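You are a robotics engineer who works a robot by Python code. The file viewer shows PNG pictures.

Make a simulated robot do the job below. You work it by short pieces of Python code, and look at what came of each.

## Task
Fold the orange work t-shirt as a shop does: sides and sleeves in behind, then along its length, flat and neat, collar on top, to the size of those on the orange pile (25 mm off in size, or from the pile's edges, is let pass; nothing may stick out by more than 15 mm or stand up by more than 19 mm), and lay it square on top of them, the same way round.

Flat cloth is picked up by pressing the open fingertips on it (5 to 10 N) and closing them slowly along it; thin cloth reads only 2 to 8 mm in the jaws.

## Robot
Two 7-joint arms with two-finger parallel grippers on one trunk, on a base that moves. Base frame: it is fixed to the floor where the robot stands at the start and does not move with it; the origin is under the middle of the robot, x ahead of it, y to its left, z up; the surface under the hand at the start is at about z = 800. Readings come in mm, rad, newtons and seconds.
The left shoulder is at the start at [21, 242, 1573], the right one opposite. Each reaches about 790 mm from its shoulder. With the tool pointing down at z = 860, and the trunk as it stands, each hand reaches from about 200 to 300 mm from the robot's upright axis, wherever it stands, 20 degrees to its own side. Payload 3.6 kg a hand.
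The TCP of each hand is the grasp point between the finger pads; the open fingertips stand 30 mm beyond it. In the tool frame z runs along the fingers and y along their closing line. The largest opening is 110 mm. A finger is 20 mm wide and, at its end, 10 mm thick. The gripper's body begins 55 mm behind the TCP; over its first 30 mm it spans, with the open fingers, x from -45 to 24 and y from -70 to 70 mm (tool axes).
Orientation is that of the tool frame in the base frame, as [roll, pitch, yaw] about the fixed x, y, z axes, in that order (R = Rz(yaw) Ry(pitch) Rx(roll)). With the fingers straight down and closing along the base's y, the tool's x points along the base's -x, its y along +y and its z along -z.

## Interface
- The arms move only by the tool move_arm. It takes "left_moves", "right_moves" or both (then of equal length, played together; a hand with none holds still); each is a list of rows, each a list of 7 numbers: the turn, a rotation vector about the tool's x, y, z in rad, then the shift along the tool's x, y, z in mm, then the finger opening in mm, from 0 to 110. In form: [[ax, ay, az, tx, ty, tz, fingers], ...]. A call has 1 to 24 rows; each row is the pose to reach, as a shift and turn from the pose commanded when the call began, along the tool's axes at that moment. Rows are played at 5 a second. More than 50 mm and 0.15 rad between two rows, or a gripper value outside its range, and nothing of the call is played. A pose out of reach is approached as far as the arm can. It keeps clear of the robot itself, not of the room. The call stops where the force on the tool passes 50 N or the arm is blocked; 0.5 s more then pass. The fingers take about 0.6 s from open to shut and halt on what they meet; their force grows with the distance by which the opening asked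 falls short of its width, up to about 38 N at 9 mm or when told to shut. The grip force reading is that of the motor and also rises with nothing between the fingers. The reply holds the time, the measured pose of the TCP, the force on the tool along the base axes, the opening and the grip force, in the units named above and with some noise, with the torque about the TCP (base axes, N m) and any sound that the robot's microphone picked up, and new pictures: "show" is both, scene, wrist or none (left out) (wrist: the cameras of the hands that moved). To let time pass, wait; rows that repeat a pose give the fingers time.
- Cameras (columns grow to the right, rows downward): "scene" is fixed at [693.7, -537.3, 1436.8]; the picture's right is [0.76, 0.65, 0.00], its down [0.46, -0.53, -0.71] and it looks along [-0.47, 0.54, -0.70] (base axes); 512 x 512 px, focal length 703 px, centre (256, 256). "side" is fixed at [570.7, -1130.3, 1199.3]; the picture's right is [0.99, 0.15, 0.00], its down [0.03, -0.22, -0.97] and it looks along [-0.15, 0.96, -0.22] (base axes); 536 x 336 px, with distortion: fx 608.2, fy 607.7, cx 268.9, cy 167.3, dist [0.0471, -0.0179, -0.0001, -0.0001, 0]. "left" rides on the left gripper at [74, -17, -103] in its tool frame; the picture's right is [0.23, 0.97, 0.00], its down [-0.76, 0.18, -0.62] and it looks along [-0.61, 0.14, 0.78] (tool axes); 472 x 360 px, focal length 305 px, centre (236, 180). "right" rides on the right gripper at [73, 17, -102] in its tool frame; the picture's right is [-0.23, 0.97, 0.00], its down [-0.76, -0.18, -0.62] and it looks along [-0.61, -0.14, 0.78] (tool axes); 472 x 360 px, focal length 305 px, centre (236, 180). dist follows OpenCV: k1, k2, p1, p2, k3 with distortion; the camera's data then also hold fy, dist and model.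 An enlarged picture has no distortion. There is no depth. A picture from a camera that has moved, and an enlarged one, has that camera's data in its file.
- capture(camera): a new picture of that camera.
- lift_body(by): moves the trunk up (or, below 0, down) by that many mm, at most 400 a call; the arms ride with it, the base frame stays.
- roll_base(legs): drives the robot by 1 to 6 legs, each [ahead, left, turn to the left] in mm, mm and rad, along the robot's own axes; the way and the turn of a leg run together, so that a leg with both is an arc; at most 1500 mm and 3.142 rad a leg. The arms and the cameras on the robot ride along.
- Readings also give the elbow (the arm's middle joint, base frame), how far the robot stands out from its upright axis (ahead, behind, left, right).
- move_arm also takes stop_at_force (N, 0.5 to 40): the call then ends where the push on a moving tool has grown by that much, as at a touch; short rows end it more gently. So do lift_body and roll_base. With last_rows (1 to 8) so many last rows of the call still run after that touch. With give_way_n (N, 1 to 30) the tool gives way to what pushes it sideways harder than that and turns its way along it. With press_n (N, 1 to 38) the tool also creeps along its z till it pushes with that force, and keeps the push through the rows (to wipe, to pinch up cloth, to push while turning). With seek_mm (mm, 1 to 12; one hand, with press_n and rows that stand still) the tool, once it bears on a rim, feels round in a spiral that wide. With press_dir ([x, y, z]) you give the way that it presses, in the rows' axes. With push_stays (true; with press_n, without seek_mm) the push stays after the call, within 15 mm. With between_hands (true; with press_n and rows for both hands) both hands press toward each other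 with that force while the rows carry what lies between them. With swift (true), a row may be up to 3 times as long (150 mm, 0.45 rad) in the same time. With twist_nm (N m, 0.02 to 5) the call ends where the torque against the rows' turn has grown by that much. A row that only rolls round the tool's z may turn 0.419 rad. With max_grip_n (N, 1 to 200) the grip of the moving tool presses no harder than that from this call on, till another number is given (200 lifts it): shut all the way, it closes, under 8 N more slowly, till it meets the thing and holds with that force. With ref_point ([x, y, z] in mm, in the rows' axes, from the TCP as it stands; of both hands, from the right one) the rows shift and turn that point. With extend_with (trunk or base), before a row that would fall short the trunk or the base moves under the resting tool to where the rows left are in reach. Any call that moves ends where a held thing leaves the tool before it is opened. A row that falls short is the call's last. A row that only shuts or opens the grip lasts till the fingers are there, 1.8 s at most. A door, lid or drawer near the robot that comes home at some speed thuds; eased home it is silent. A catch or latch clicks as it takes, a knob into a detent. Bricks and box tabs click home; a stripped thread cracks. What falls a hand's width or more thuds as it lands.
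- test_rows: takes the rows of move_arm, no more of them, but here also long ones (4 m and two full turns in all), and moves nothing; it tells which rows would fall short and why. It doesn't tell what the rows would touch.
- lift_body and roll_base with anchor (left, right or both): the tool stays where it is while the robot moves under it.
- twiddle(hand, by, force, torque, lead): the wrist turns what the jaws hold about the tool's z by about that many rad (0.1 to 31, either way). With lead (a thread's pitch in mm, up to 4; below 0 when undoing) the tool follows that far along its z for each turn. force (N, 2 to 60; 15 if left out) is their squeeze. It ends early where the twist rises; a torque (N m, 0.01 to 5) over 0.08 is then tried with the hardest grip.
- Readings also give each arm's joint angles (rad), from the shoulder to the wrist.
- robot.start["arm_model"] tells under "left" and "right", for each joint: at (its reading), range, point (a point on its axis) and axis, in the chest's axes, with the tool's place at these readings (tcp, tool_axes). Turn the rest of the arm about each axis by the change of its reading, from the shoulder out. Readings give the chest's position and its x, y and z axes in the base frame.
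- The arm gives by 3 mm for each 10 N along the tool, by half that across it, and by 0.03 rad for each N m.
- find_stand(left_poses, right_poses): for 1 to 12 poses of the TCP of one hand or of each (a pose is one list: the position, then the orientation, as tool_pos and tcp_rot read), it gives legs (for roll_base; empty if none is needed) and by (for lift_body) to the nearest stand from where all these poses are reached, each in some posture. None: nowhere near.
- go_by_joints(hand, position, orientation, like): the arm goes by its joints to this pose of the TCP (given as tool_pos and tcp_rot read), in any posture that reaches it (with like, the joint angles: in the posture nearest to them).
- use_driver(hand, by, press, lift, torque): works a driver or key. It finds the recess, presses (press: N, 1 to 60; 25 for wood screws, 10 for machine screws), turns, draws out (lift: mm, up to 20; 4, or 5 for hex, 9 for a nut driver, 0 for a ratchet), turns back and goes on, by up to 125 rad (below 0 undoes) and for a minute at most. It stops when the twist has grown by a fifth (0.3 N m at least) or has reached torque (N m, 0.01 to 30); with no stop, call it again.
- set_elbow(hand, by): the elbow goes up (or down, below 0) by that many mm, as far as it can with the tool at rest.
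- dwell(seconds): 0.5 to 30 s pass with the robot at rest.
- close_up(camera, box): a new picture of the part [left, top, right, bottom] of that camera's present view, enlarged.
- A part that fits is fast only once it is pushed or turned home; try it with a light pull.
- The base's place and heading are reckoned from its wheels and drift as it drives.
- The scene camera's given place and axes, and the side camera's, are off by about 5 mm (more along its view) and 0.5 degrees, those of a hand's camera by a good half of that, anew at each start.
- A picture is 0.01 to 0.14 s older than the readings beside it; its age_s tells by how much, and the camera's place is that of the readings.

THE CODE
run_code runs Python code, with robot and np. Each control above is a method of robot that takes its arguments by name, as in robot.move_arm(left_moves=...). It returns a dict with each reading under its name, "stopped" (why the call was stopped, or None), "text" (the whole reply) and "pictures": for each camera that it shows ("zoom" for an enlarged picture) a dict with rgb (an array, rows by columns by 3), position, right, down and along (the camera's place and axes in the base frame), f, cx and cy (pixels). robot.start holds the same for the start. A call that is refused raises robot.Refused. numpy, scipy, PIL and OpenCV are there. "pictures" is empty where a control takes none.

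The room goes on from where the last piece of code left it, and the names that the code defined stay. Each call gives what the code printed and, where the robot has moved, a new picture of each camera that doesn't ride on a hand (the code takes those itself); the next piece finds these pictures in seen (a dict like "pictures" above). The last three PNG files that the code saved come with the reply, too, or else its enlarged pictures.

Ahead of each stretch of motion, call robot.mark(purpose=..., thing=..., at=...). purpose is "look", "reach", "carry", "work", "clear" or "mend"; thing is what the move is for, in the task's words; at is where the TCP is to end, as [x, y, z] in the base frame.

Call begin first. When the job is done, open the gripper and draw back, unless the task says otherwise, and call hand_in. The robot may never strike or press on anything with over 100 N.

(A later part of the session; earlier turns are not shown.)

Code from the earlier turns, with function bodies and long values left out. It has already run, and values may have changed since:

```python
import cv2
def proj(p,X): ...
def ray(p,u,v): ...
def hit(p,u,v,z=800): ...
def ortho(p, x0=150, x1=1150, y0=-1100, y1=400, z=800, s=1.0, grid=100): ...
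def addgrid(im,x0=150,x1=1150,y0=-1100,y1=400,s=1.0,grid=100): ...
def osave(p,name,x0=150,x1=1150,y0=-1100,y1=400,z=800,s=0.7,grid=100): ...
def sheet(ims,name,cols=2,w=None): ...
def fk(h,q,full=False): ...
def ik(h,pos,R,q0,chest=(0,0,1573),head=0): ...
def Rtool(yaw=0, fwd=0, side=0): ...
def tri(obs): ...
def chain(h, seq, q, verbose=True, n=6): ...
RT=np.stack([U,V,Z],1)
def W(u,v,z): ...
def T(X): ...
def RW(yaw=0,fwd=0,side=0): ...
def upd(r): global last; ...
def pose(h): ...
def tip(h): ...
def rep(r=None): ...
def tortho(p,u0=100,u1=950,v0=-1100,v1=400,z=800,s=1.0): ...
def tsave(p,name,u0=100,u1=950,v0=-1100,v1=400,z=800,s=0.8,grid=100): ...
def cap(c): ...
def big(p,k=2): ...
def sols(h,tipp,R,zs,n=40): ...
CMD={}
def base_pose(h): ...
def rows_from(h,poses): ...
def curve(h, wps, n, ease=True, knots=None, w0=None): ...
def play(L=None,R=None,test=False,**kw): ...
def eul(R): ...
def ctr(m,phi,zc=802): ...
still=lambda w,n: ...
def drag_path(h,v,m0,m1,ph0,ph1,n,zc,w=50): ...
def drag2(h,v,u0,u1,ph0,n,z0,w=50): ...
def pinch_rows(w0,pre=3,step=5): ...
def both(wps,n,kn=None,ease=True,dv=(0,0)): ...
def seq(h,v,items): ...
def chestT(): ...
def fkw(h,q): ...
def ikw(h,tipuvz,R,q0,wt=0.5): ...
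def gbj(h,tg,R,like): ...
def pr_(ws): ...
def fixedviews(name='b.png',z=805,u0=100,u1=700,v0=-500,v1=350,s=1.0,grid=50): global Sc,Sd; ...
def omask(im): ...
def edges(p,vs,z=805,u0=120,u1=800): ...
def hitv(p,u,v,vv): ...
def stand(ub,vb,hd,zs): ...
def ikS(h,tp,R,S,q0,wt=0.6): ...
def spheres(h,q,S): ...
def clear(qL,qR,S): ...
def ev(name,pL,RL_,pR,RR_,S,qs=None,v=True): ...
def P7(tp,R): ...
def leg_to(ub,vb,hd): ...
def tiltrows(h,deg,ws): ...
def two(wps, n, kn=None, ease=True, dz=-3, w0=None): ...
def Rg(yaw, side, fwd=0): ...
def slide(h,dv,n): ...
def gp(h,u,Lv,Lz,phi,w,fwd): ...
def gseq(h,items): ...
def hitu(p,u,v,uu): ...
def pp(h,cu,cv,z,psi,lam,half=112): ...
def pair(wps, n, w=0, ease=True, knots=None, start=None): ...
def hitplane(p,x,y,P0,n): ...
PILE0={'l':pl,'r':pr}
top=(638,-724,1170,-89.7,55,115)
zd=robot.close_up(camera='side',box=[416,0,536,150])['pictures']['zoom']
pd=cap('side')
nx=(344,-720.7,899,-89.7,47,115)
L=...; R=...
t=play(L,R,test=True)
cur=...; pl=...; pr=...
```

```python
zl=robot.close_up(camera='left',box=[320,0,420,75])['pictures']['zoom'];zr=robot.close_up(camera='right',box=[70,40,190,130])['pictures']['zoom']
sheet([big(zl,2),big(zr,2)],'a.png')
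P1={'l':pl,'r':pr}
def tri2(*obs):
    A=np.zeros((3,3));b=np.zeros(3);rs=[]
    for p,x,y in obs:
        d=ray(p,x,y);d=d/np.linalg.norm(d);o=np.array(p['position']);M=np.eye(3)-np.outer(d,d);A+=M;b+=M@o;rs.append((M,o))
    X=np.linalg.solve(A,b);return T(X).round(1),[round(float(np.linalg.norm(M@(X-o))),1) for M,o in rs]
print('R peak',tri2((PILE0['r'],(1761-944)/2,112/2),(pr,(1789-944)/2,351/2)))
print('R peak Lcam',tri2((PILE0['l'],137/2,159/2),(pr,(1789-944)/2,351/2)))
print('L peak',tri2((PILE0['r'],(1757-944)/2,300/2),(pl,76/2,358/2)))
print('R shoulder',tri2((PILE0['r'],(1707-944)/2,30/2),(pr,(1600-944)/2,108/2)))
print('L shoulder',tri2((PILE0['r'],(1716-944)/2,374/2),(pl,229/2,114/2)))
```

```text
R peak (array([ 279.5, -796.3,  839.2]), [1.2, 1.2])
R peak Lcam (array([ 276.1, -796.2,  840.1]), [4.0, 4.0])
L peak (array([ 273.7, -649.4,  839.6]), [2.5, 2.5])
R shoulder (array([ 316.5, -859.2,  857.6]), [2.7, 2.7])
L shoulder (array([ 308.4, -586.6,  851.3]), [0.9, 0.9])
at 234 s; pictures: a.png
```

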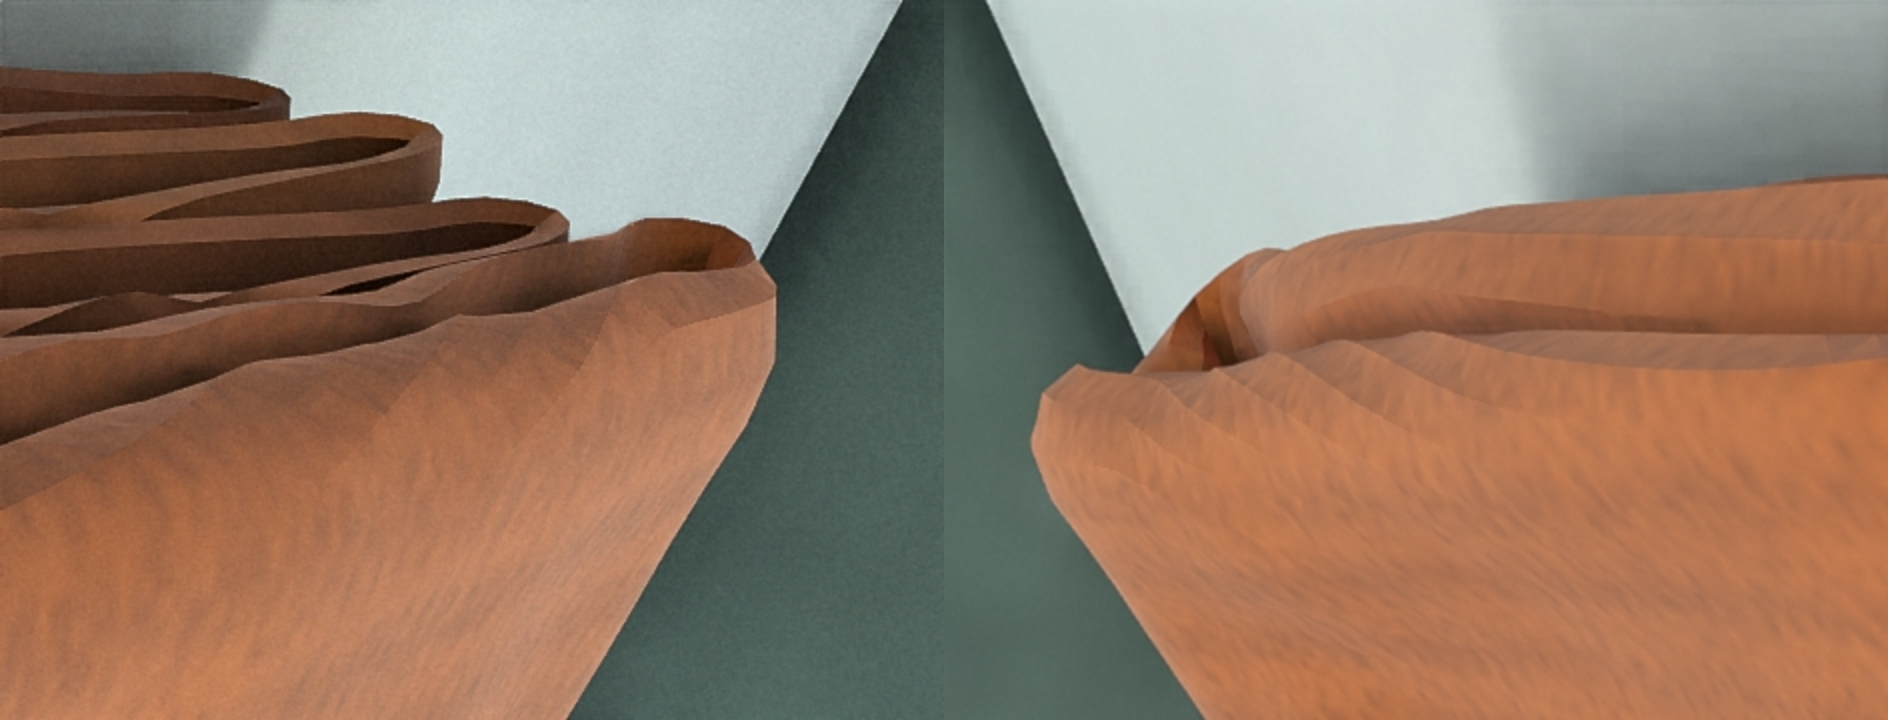

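```python
nx=(333,-720.7,866,-89.7,46,115)
L,R=pair([(337.5,-720.7,883,-89.7,46.5,115),nx],5,start=cur,ease=False)
t=play(L,R,test=True)
if 'short' not in t['text']:
    r=play(L,R,stop_at_force=5);rep(r);cur=nx
    pl=cap('left');pr=cap('right')
    sheet([big(pl,2),big(pr,2)],'a.png')
```

```text
every row is in reach
stopped: stopped in row 5 (left hand): the force on the tool changed by as much as was asked; the commanded pose now lies on the row's line, as far along as the tool got clock 236.2
left tip(uvz) [ 333.7 -606.3  873.4] z [ 0.72 -0.07 -0.69] y [0.69 0.   0.73] F [2.2, -0.2, 2.7] w 6.9 gf 25.9 q [ 0.49  0.5  -1.31  1.52  0.03 -1.05  0.19]
right tip(uvz) [ 333.8 -836.5  871.9] z [ 0.71 -0.17 -0.68] y [-0.69 -0.   -0.72] F [0.6, -0.7, 3.0] w 7.8 gf 11.1 q [ 0.92  0.24 -1.98  1.37  0.5  -1.52  0.82]
base [-99.4, -745.1, 0.045] [-129.9 -740.4    0. ] chest [-93.3, -742.0, 1397.4]
  > left joints allow a turn about the tool's z of: [4.189, -2.793]
  > right joints allow a turn about the tool's z of: [3.316, -4.189]
  > stopped in row 5 (left hand): the force on the tool changed by as much as was asked; the commanded pose now lies on the row's line, as far along as the tool got
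at 236 s; pictures: scene, side, a.png
```

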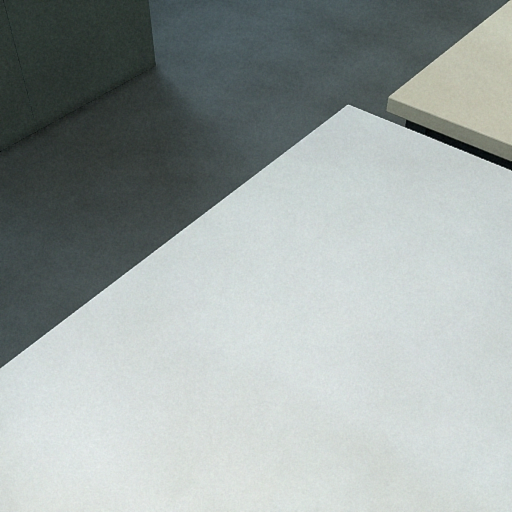

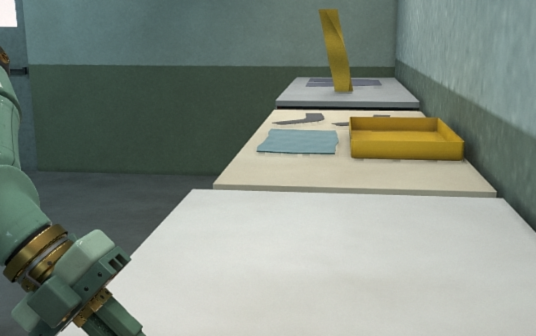

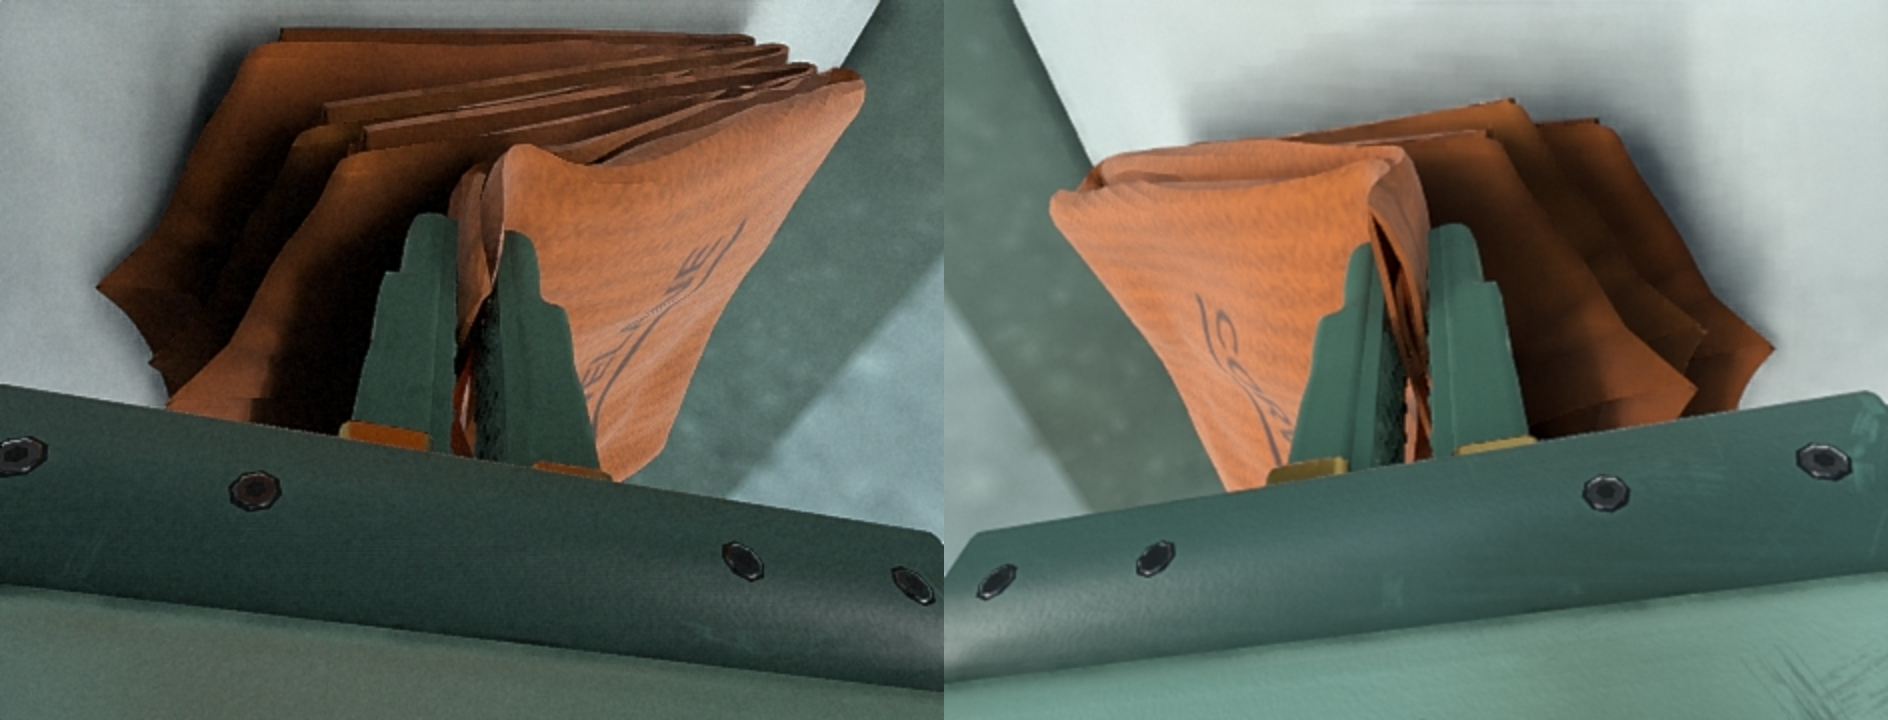

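```python
zl=robot.close_up(camera='left',box=[350,0,450,75])['pictures']['zoom'];zr=robot.close_up(camera='right',box=[40,50,160,140])['pictures']['zoom']
sheet([big(zl,2),big(zr,2)],'a.png')
P2={'l':pl,'r':pr,'zl':zl,'zr':zr}
for nm,(x0,y0),(x1,y1) in (('s1',(702,20),(754,42)),('s2',(733,30),(789,52)),('s3',(760,46),(816,67)),('mine',(804,62),(864,90))):
    print(nm,tri2((P1['l'],x0/2,y0/2),(pl,x1/2,y1/2)),[T(hit(pl,x1/2,y1/2,z)).round(0) for z in (810,830,850,870)])
```

```text
s1 (array([ 623.1, -584.6,  814.1]), [0.9, 0.9]) [array([ 635., -587.,  810.]), array([ 576., -578.,  830.]), array([ 518., -569.,  850.]), array([ 459., -560.,  870.])]
s2 (array([ 611.9, -581.2,  837.7]), [0.5, 0.5]) [array([ 707., -596.,  810.]), array([ 638., -586.,  830.]), array([ 569., -575.,  850.]), array([ 500., -565.,  870.])]
s3 (array([ 626.7, -585.1,  850.4]), [0.2, 0.2]) [array([ 790., -611.,  810.]), array([ 709., -598.,  830.]), array([ 628., -586.,  850.]), array([ 547., -573.,  870.])]
mine (array([ 593.8, -580. ,  884.3]), [1.2, 1.2]) [array([1014., -647.,  810.]), array([ 901., -629.,  830.]), array([ 788., -611.,  850.]), array([ 674., -594.,  870.])]
at 236 s; pictures: a.png
```

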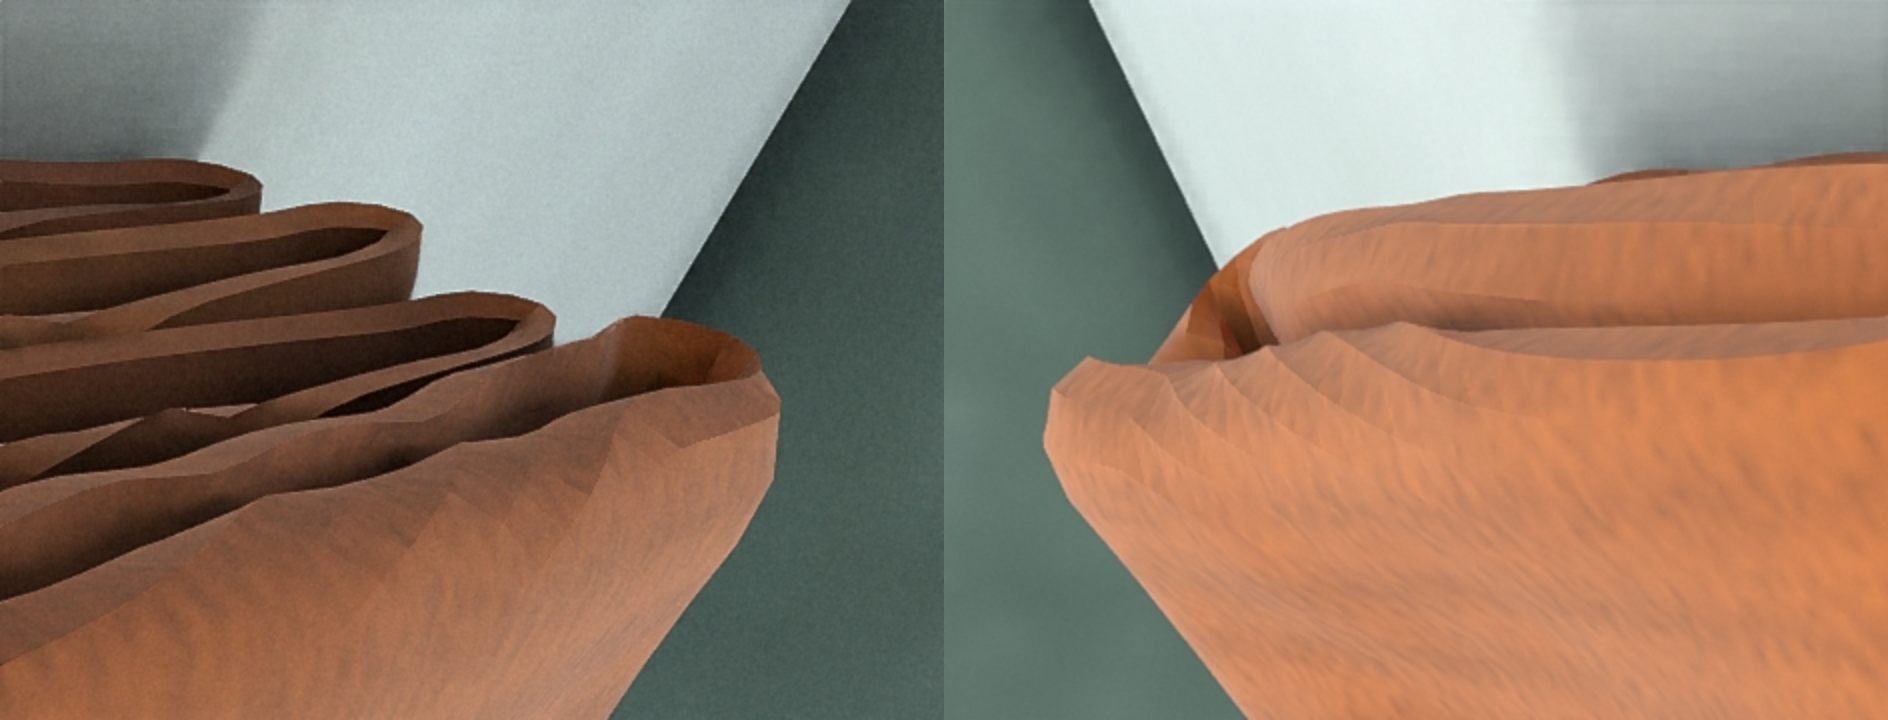

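```python
CMD.clear()
def lp(h,Lu,v,Lz,lam,w):
    R=pp(h,0,0,0,-89.7,lam)[1];a=np.radians(lam)
    return (W(Lu+w/2*np.cos(a),v,Lz+w/2*np.sin(a)),RT@R,w)
seq=[(331.3,2,15),(331,3,24),(328,3,31),(321,3,34),(312,3,34),(302,3,34),(291,3.5,34),(280,6,34),(270,12,34),(263,22,34)]
L=[lp('left',u,-606.3,870.9+dz,46,w) for u,dz,w in seq];R=[lp('right',u,-836.5,869.1+dz,46,w) for u,dz,w in seq]
robot.mark(purpose='clear',thing='folded orange t-shirt on the pile',at=[float(x) for x in L[-1][0]-30*L[-1][1][:,2]])
t=play(L,R,test=True)
if 'short' not in t['text']:
    r=play(L,R);rep(r)
    pl=cap('left');pr=cap('right');P3={'l':pl,'r':pr}
    sheet([big(pl,2),big(pr,2)],'a.png')
```

```text
every row is in reach
stopped: None clock 238.9
left tip(uvz) [ 274.4 -606.3  904.4] z [ 0.72 -0.06 -0.69] y [0.7  0.01 0.72] F [1.0, -0.1, -0.7] w 33.8 gf 0.1 q [ 0.36  0.59 -1.26  1.81  0.05 -1.27  0.22]
right tip(uvz) [ 274.3 -837.3  902.7] z [ 0.71 -0.17 -0.69] y [-0.7  -0.01 -0.72] F [-0.1, -0.3, 0.0] w 33.8 gf 0.0 q [ 0.87  0.34 -1.92  1.68  0.56 -1.81  0.91]
base [-99.4, -745.1, 0.045] [-129.9 -740.4    0. ] chest [-92.3, -742.0, 1397.5]
  > left joints allow a turn about the tool's z of: [4.363, -2.967]
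  > right joints allow a turn about the tool's z of: [3.316, -4.363]
at 239 s; pictures: scene, side, a.png
```

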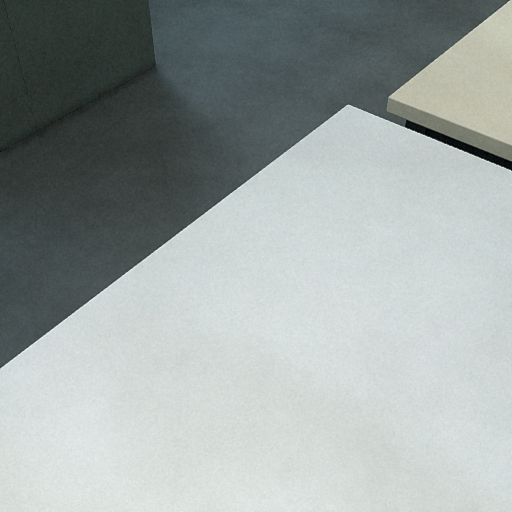

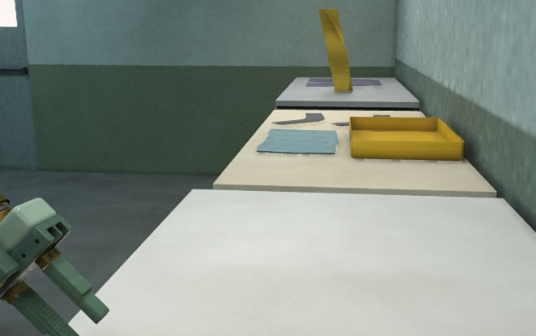

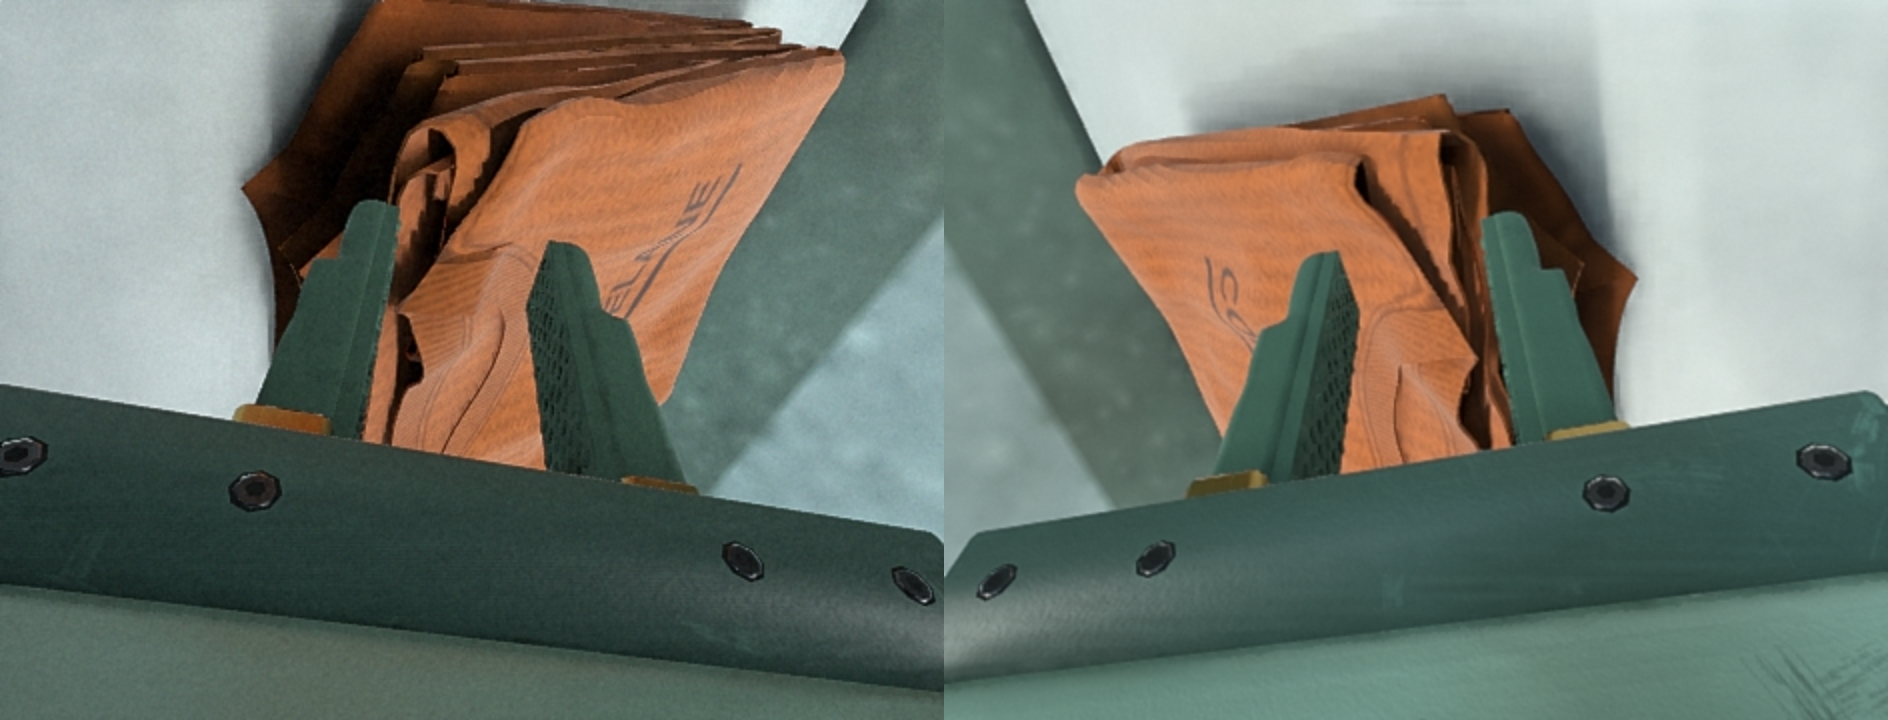

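```python
L=curve('left',[((285,-595,975),RW(-90,36,-2),60),((440,-570,1130),RW(-90,8,0),110)],12,w0=34)
R=curve('right',[((285,-846,975),RW(90,36,-6),60),((440,-870,1130),RW(90,8,0),110)],12,w0=34)
robot.mark(purpose='clear',thing='folded orange t-shirt on the pile',at=[float(x) for x in L[-1][0]-30*L[-1][1][:,2]])
t=play(L,R,test=True)
if 'short' not in t['text']:
    r=play(L,R);rep(r)
    pl=cap('left');pr=cap('right');P4={'l':pl,'r':pr}
    sheet([big(pl,2),big(pr,2)],'a.png')
    il=tsave(pl,None,230,690,-920,-520,878,2.2,50);ir=tsave(pr,None,230,690,-920,-520,878,2.2,50)
    sheet([il,ir],'b.png')
```

```text
every row is in reach
stopped: None clock 241.9
left tip(uvz) [ 440.6 -570.5 1128.5] z [ 0.14  0.   -0.99] y [0.99 0.   0.14] F [0.4, 0.3, -0.4] w 109.8 gf 0.0 q [ 1.14  0.33 -0.9   1.24  1.65 -2.18 -0.16]
right tip(uvz) [ 440.2 -870.5 1128.9] z [ 0.13 -0.   -0.99] y [-0.99 -0.   -0.13] F [-0.4, 0.1, 0.3] w 109.8 gf 0.0 q [ 1.45  0.37 -1.49  1.21  1.88 -1.76 -0.18]
base [-99.5, -745.1, 0.045] [-130.  -740.4    0. ] chest [-93.1, -741.8, 1398.1]
  > left joints allow a turn about the tool's z of: [2.793, -3.142]
  > right joints allow a turn about the tool's z of: [3.316, -2.793]
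at 242 s; pictures: scene, side, a.png, b.png
```

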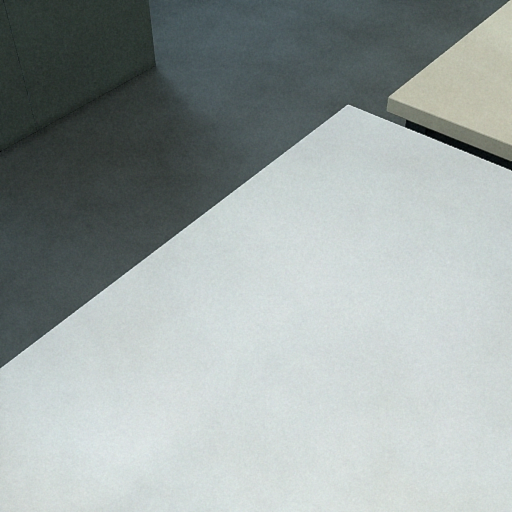

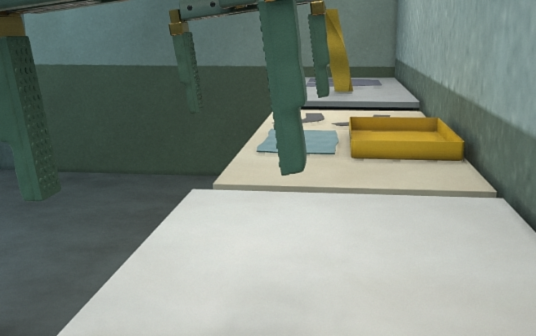

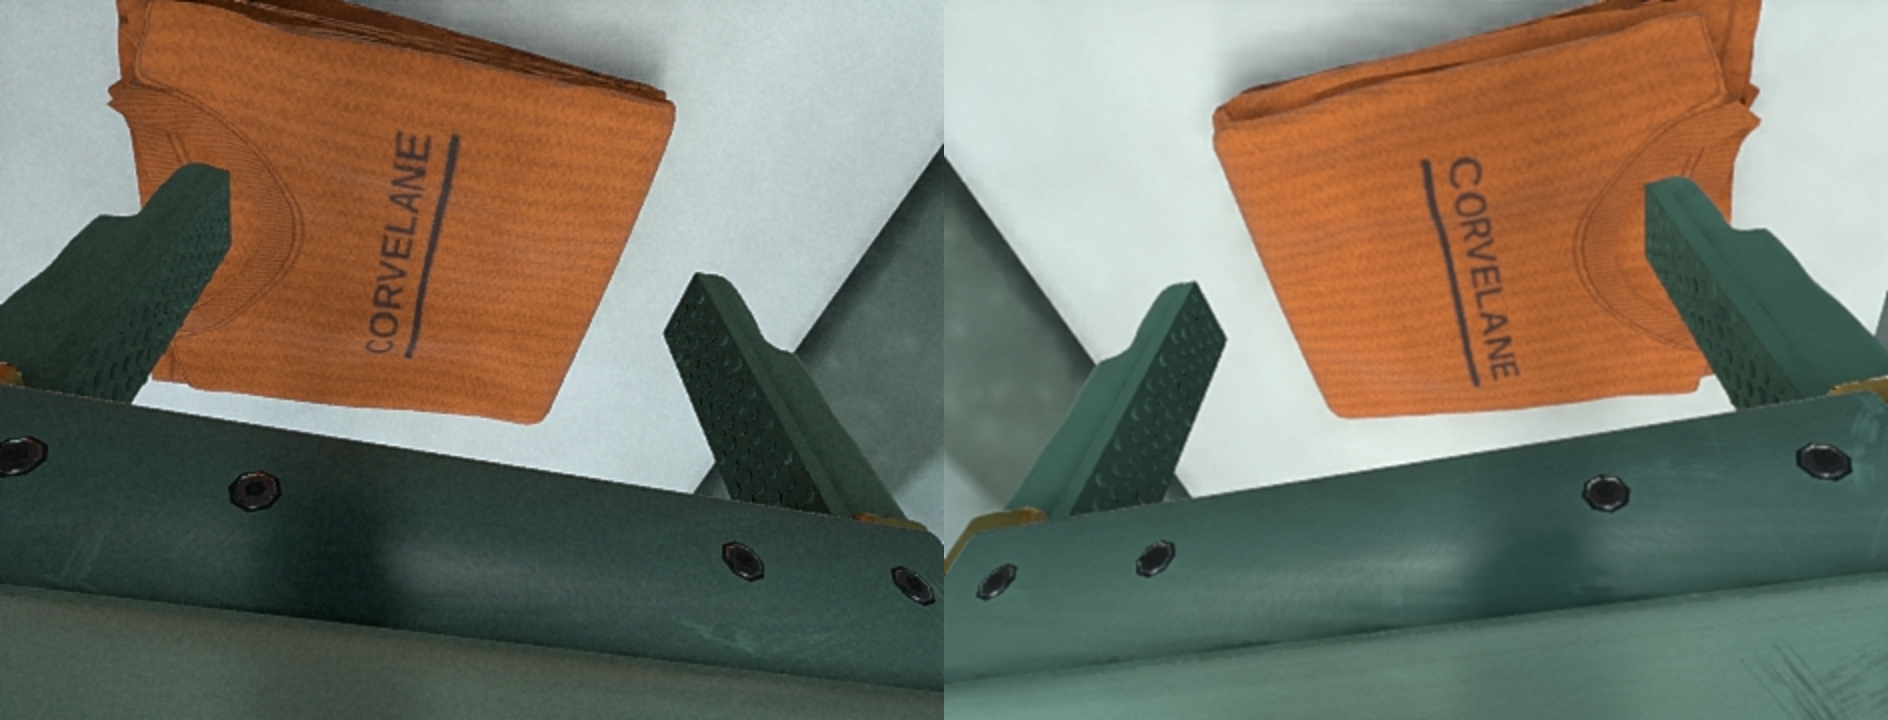

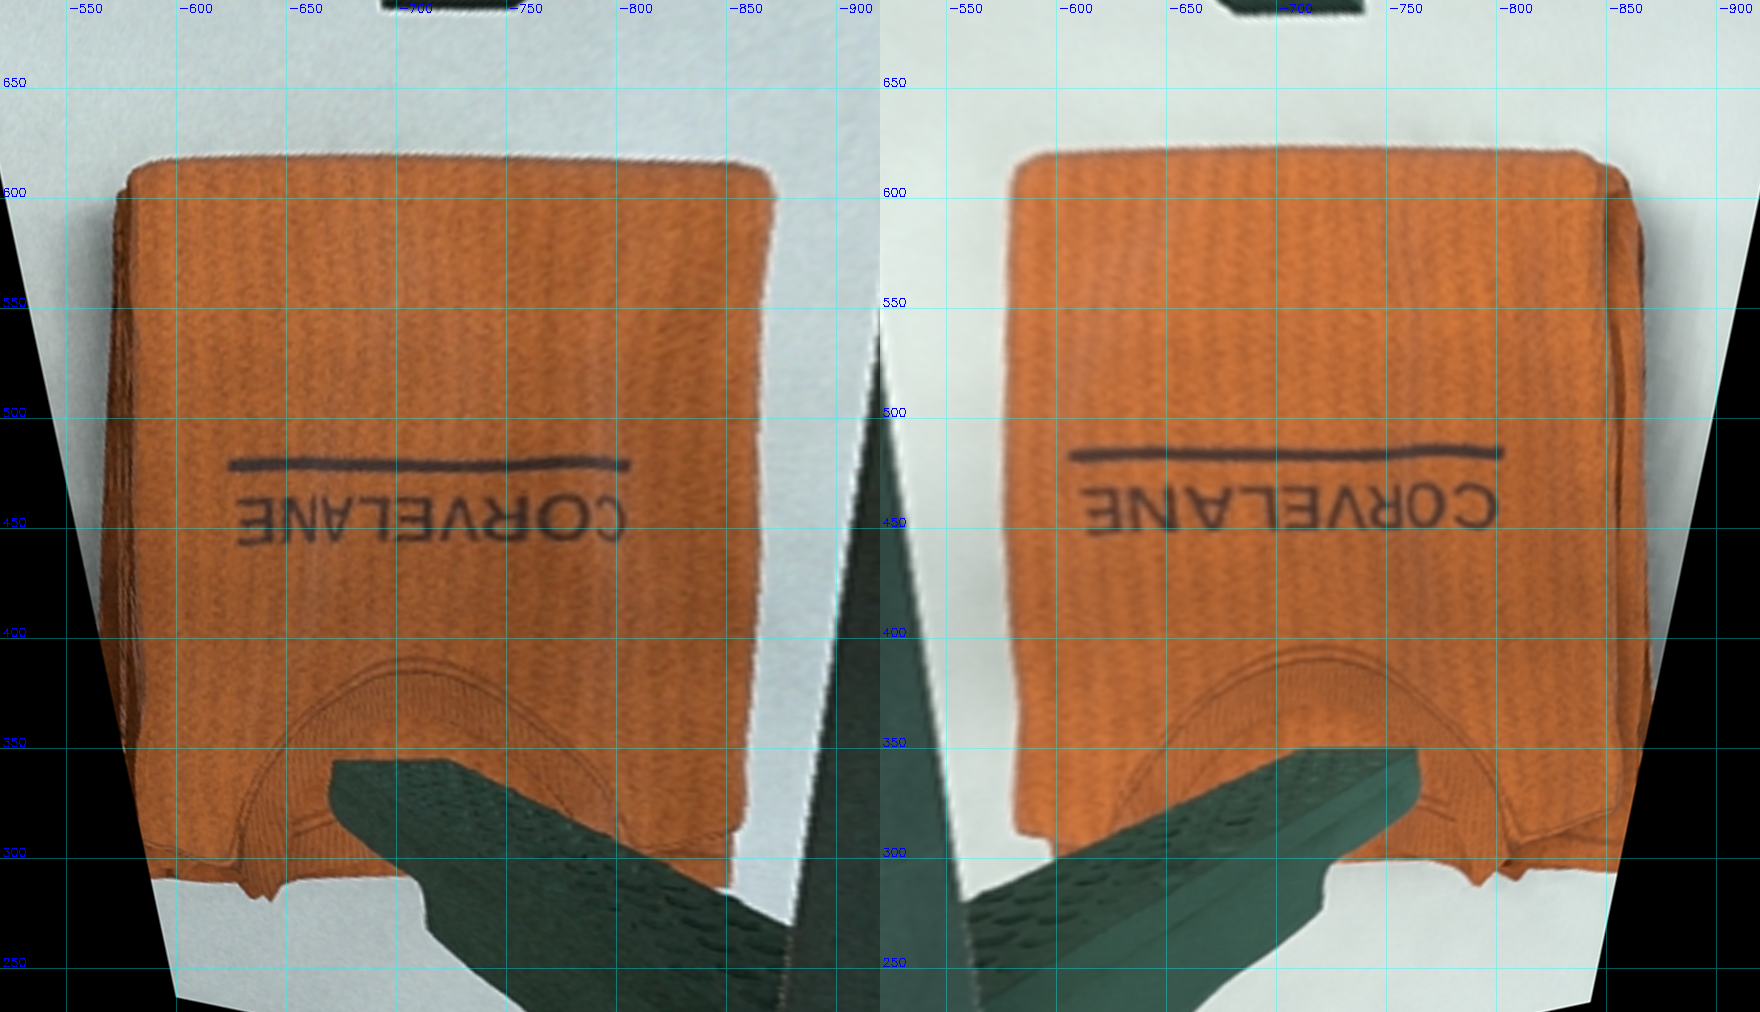

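```python
def zoomset(cam,boxes):
    return [robot.close_up(camera=cam,box=[int(x) for x in b])['pictures']['zoom'] for b in boxes]
ZL=zoomset('left',[[40,0,190,114],[190,0,350,122],[50,100,200,214],[170,100,320,214]])
ZR=zoomset('right',[[280,0,430,114],[125,0,285,122],[270,100,420,214],[150,100,300,214]])
sheet([big(z,2) for z in (ZL[0],ZR[0],ZL[1],ZR[1])],'a.png')
sheet([big(z,2) for z in (ZL[2],ZR[2],ZL[3],ZR[3])],'b.png')
```

```text
at 242 s; pictures: a.png, b.png
```

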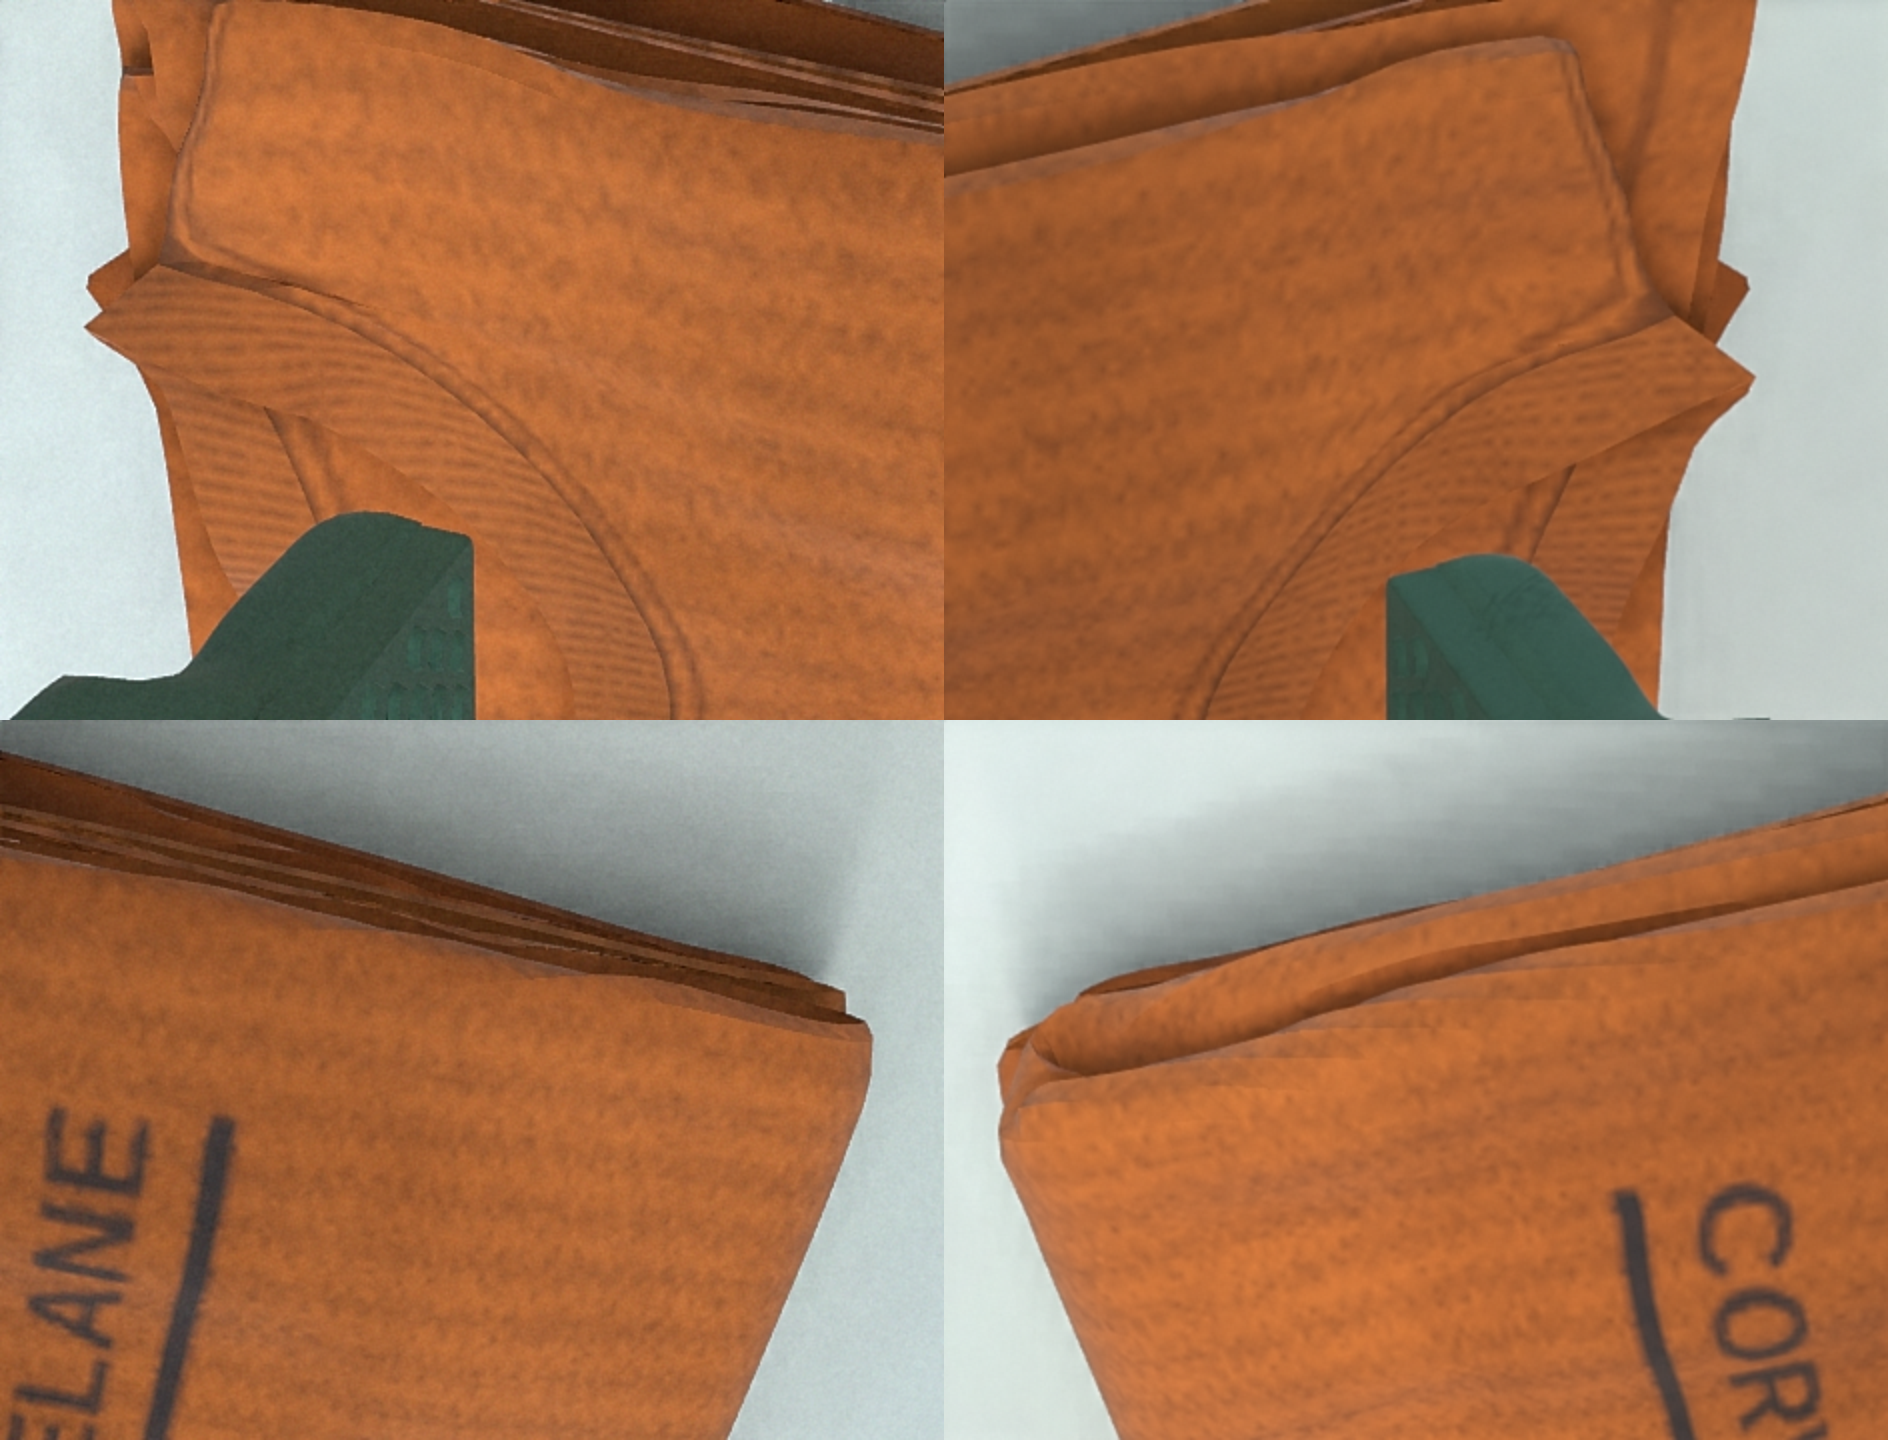

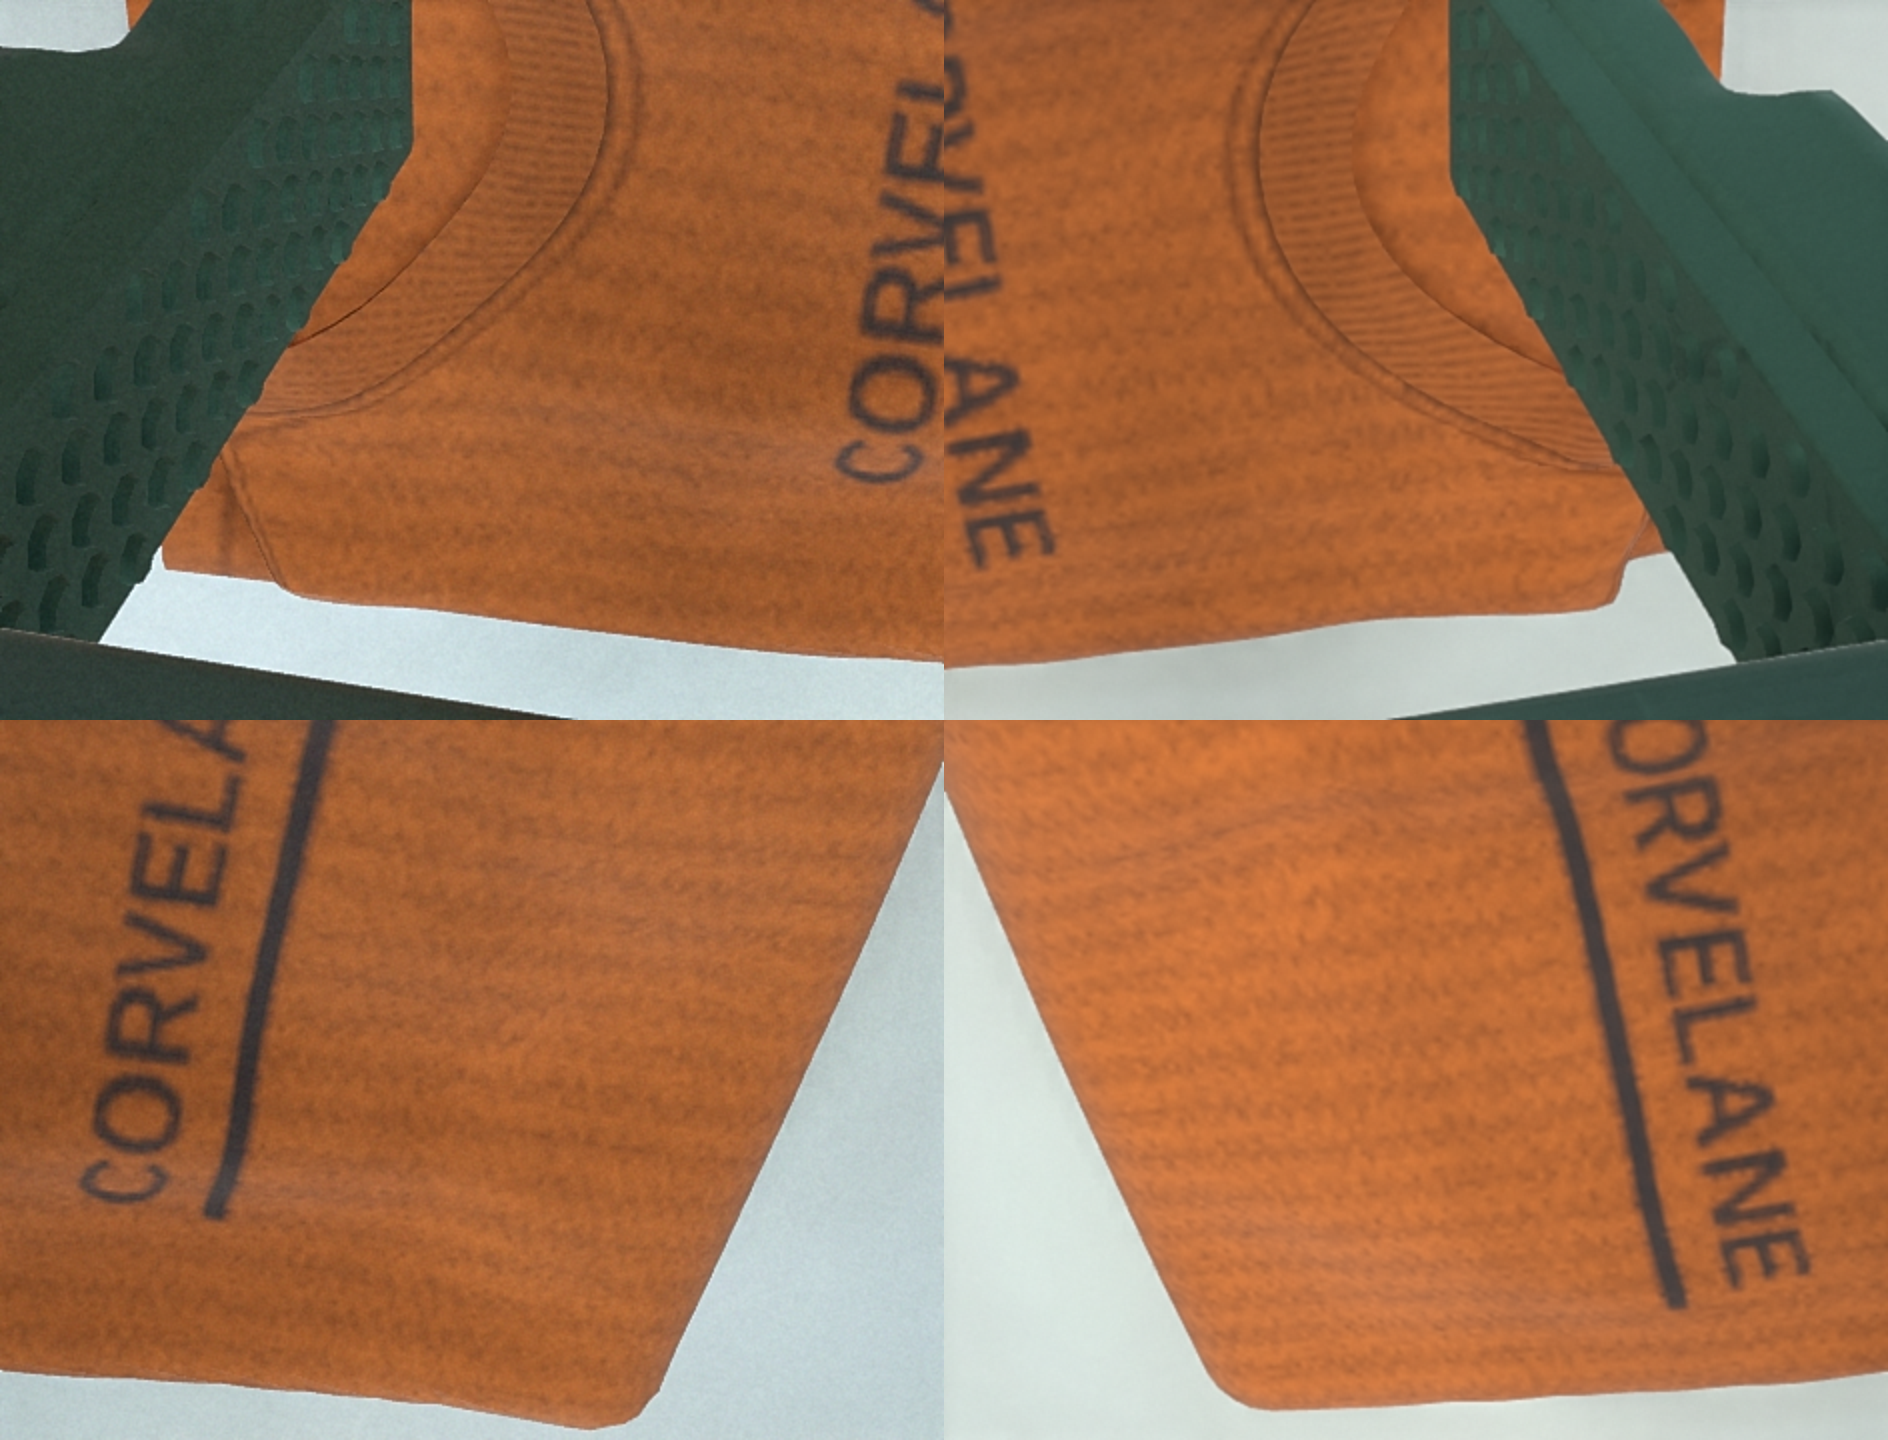

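```python
def mosaic(cam,box,K=4,n=2):
    # a virtual picture, K times finer, of this part of the camera's view
    p=cap(cam);x0,y0,x1,y1=box
    Wd,Hd=int((x1-x0)*K),int((y1-y0)*K)
    q=dict(p);q['f']=p['f']*K;q['cx']=(p['cx']-x0)*K;q['cy']=(p['cy']-y0)*K
    xs,ys=np.meshgrid(np.arange(Wd)+.5,np.arange(Hd)+.5)
    D=np.array(p['along'])+((xs-q['cx'])/q['f'])[...,None]*np.array(p['right'])+((ys-q['cy'])/q['f'])[...,None]*np.array(p['down'])
    X=np.array(p['position'])+400*D
    acc=np.zeros((Hd,Wd,3));wt=np.zeros((Hd,Wd))
    bw,bh=118,90
    for bx in np.linspace(x0,x1-bw,int(np.ceil((x1-x0-bw)/(bw*.75)))+1):
        for by in np.linspace(y0,y1-bh,int(np.ceil((y1-y0-bh)/(bh*.75)))+1):
            for i in range(n):
                z=robot.close_up(camera=cam,box=[int(bx),int(by),int(bx)+bw,int(by)+bh])['pictures']['zoom']
                z=dict(z);z['position']=p['position']
                uv=proj(z,X).astype(np.float32);H_,W_=z['rgb'].shape[:2]
                w=np.clip(np.minimum(np.minimum(uv[...,0],W_-uv[...,0]),np.minimum(uv[...,1],H_-uv[...,1]))/30,0,1)
                acc+=cv2.remap(np.ascontiguousarray(z['rgb']),uv[...,0]-.5,uv[...,1]-.5,cv2.INTER_LINEAR)*w[...,None];wt+=w
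    q['rgb']=(acc/np.maximum(wt,1e-6)[...,None]).clip(0,255).astype(np.uint8);return q
ML=mosaic('left',[40,0,350,220]);MR=mosaic('right',[120,0,430,220])
def band(im):
    g=np.log(im[...,0].astype(np.float32)+im[...,1]+10);return cv2.GaussianBlur(g,(0,0),1.2)-cv2.GaussianBlur(g,(0,0),7)
def sweep(A,B,du,zs,box=(270,650,-890,-560),s=2,sig=11):
    u0,u1,v0,v1=box;C=[]
    for z in zs:
        a=band(tortho(A,u0-du/2,u1-du/2,v0,v1,z,s));b=band(tortho(B,u0+du/2,u1+du/2,v0,v1,z,s))
        n=min(a.shape[0],b.shape[0]);a=a[:n];b=b[:n]
        G=lambda x:cv2.GaussianBlur(x,(0,0),sig)
        C.append(G(a*b)/np.sqrt(G(a*a)*G(b*b)+1e-12))
    return np.array(C)
zs_=np.arange(856,912,1.0)
for du in (2,3,4,5,6):
    C=sweep(ML,MR,du,zs_);print(du,C.max(0)[100:500,100:560].mean())
```

```text
2 0.41632566
3 0.5205372
4 0.64755255
5 0.68942547
6 0.5995933
at 242 s; pictures: 447_zoom.png, 448_zoom.png, 449_zoom.png
```

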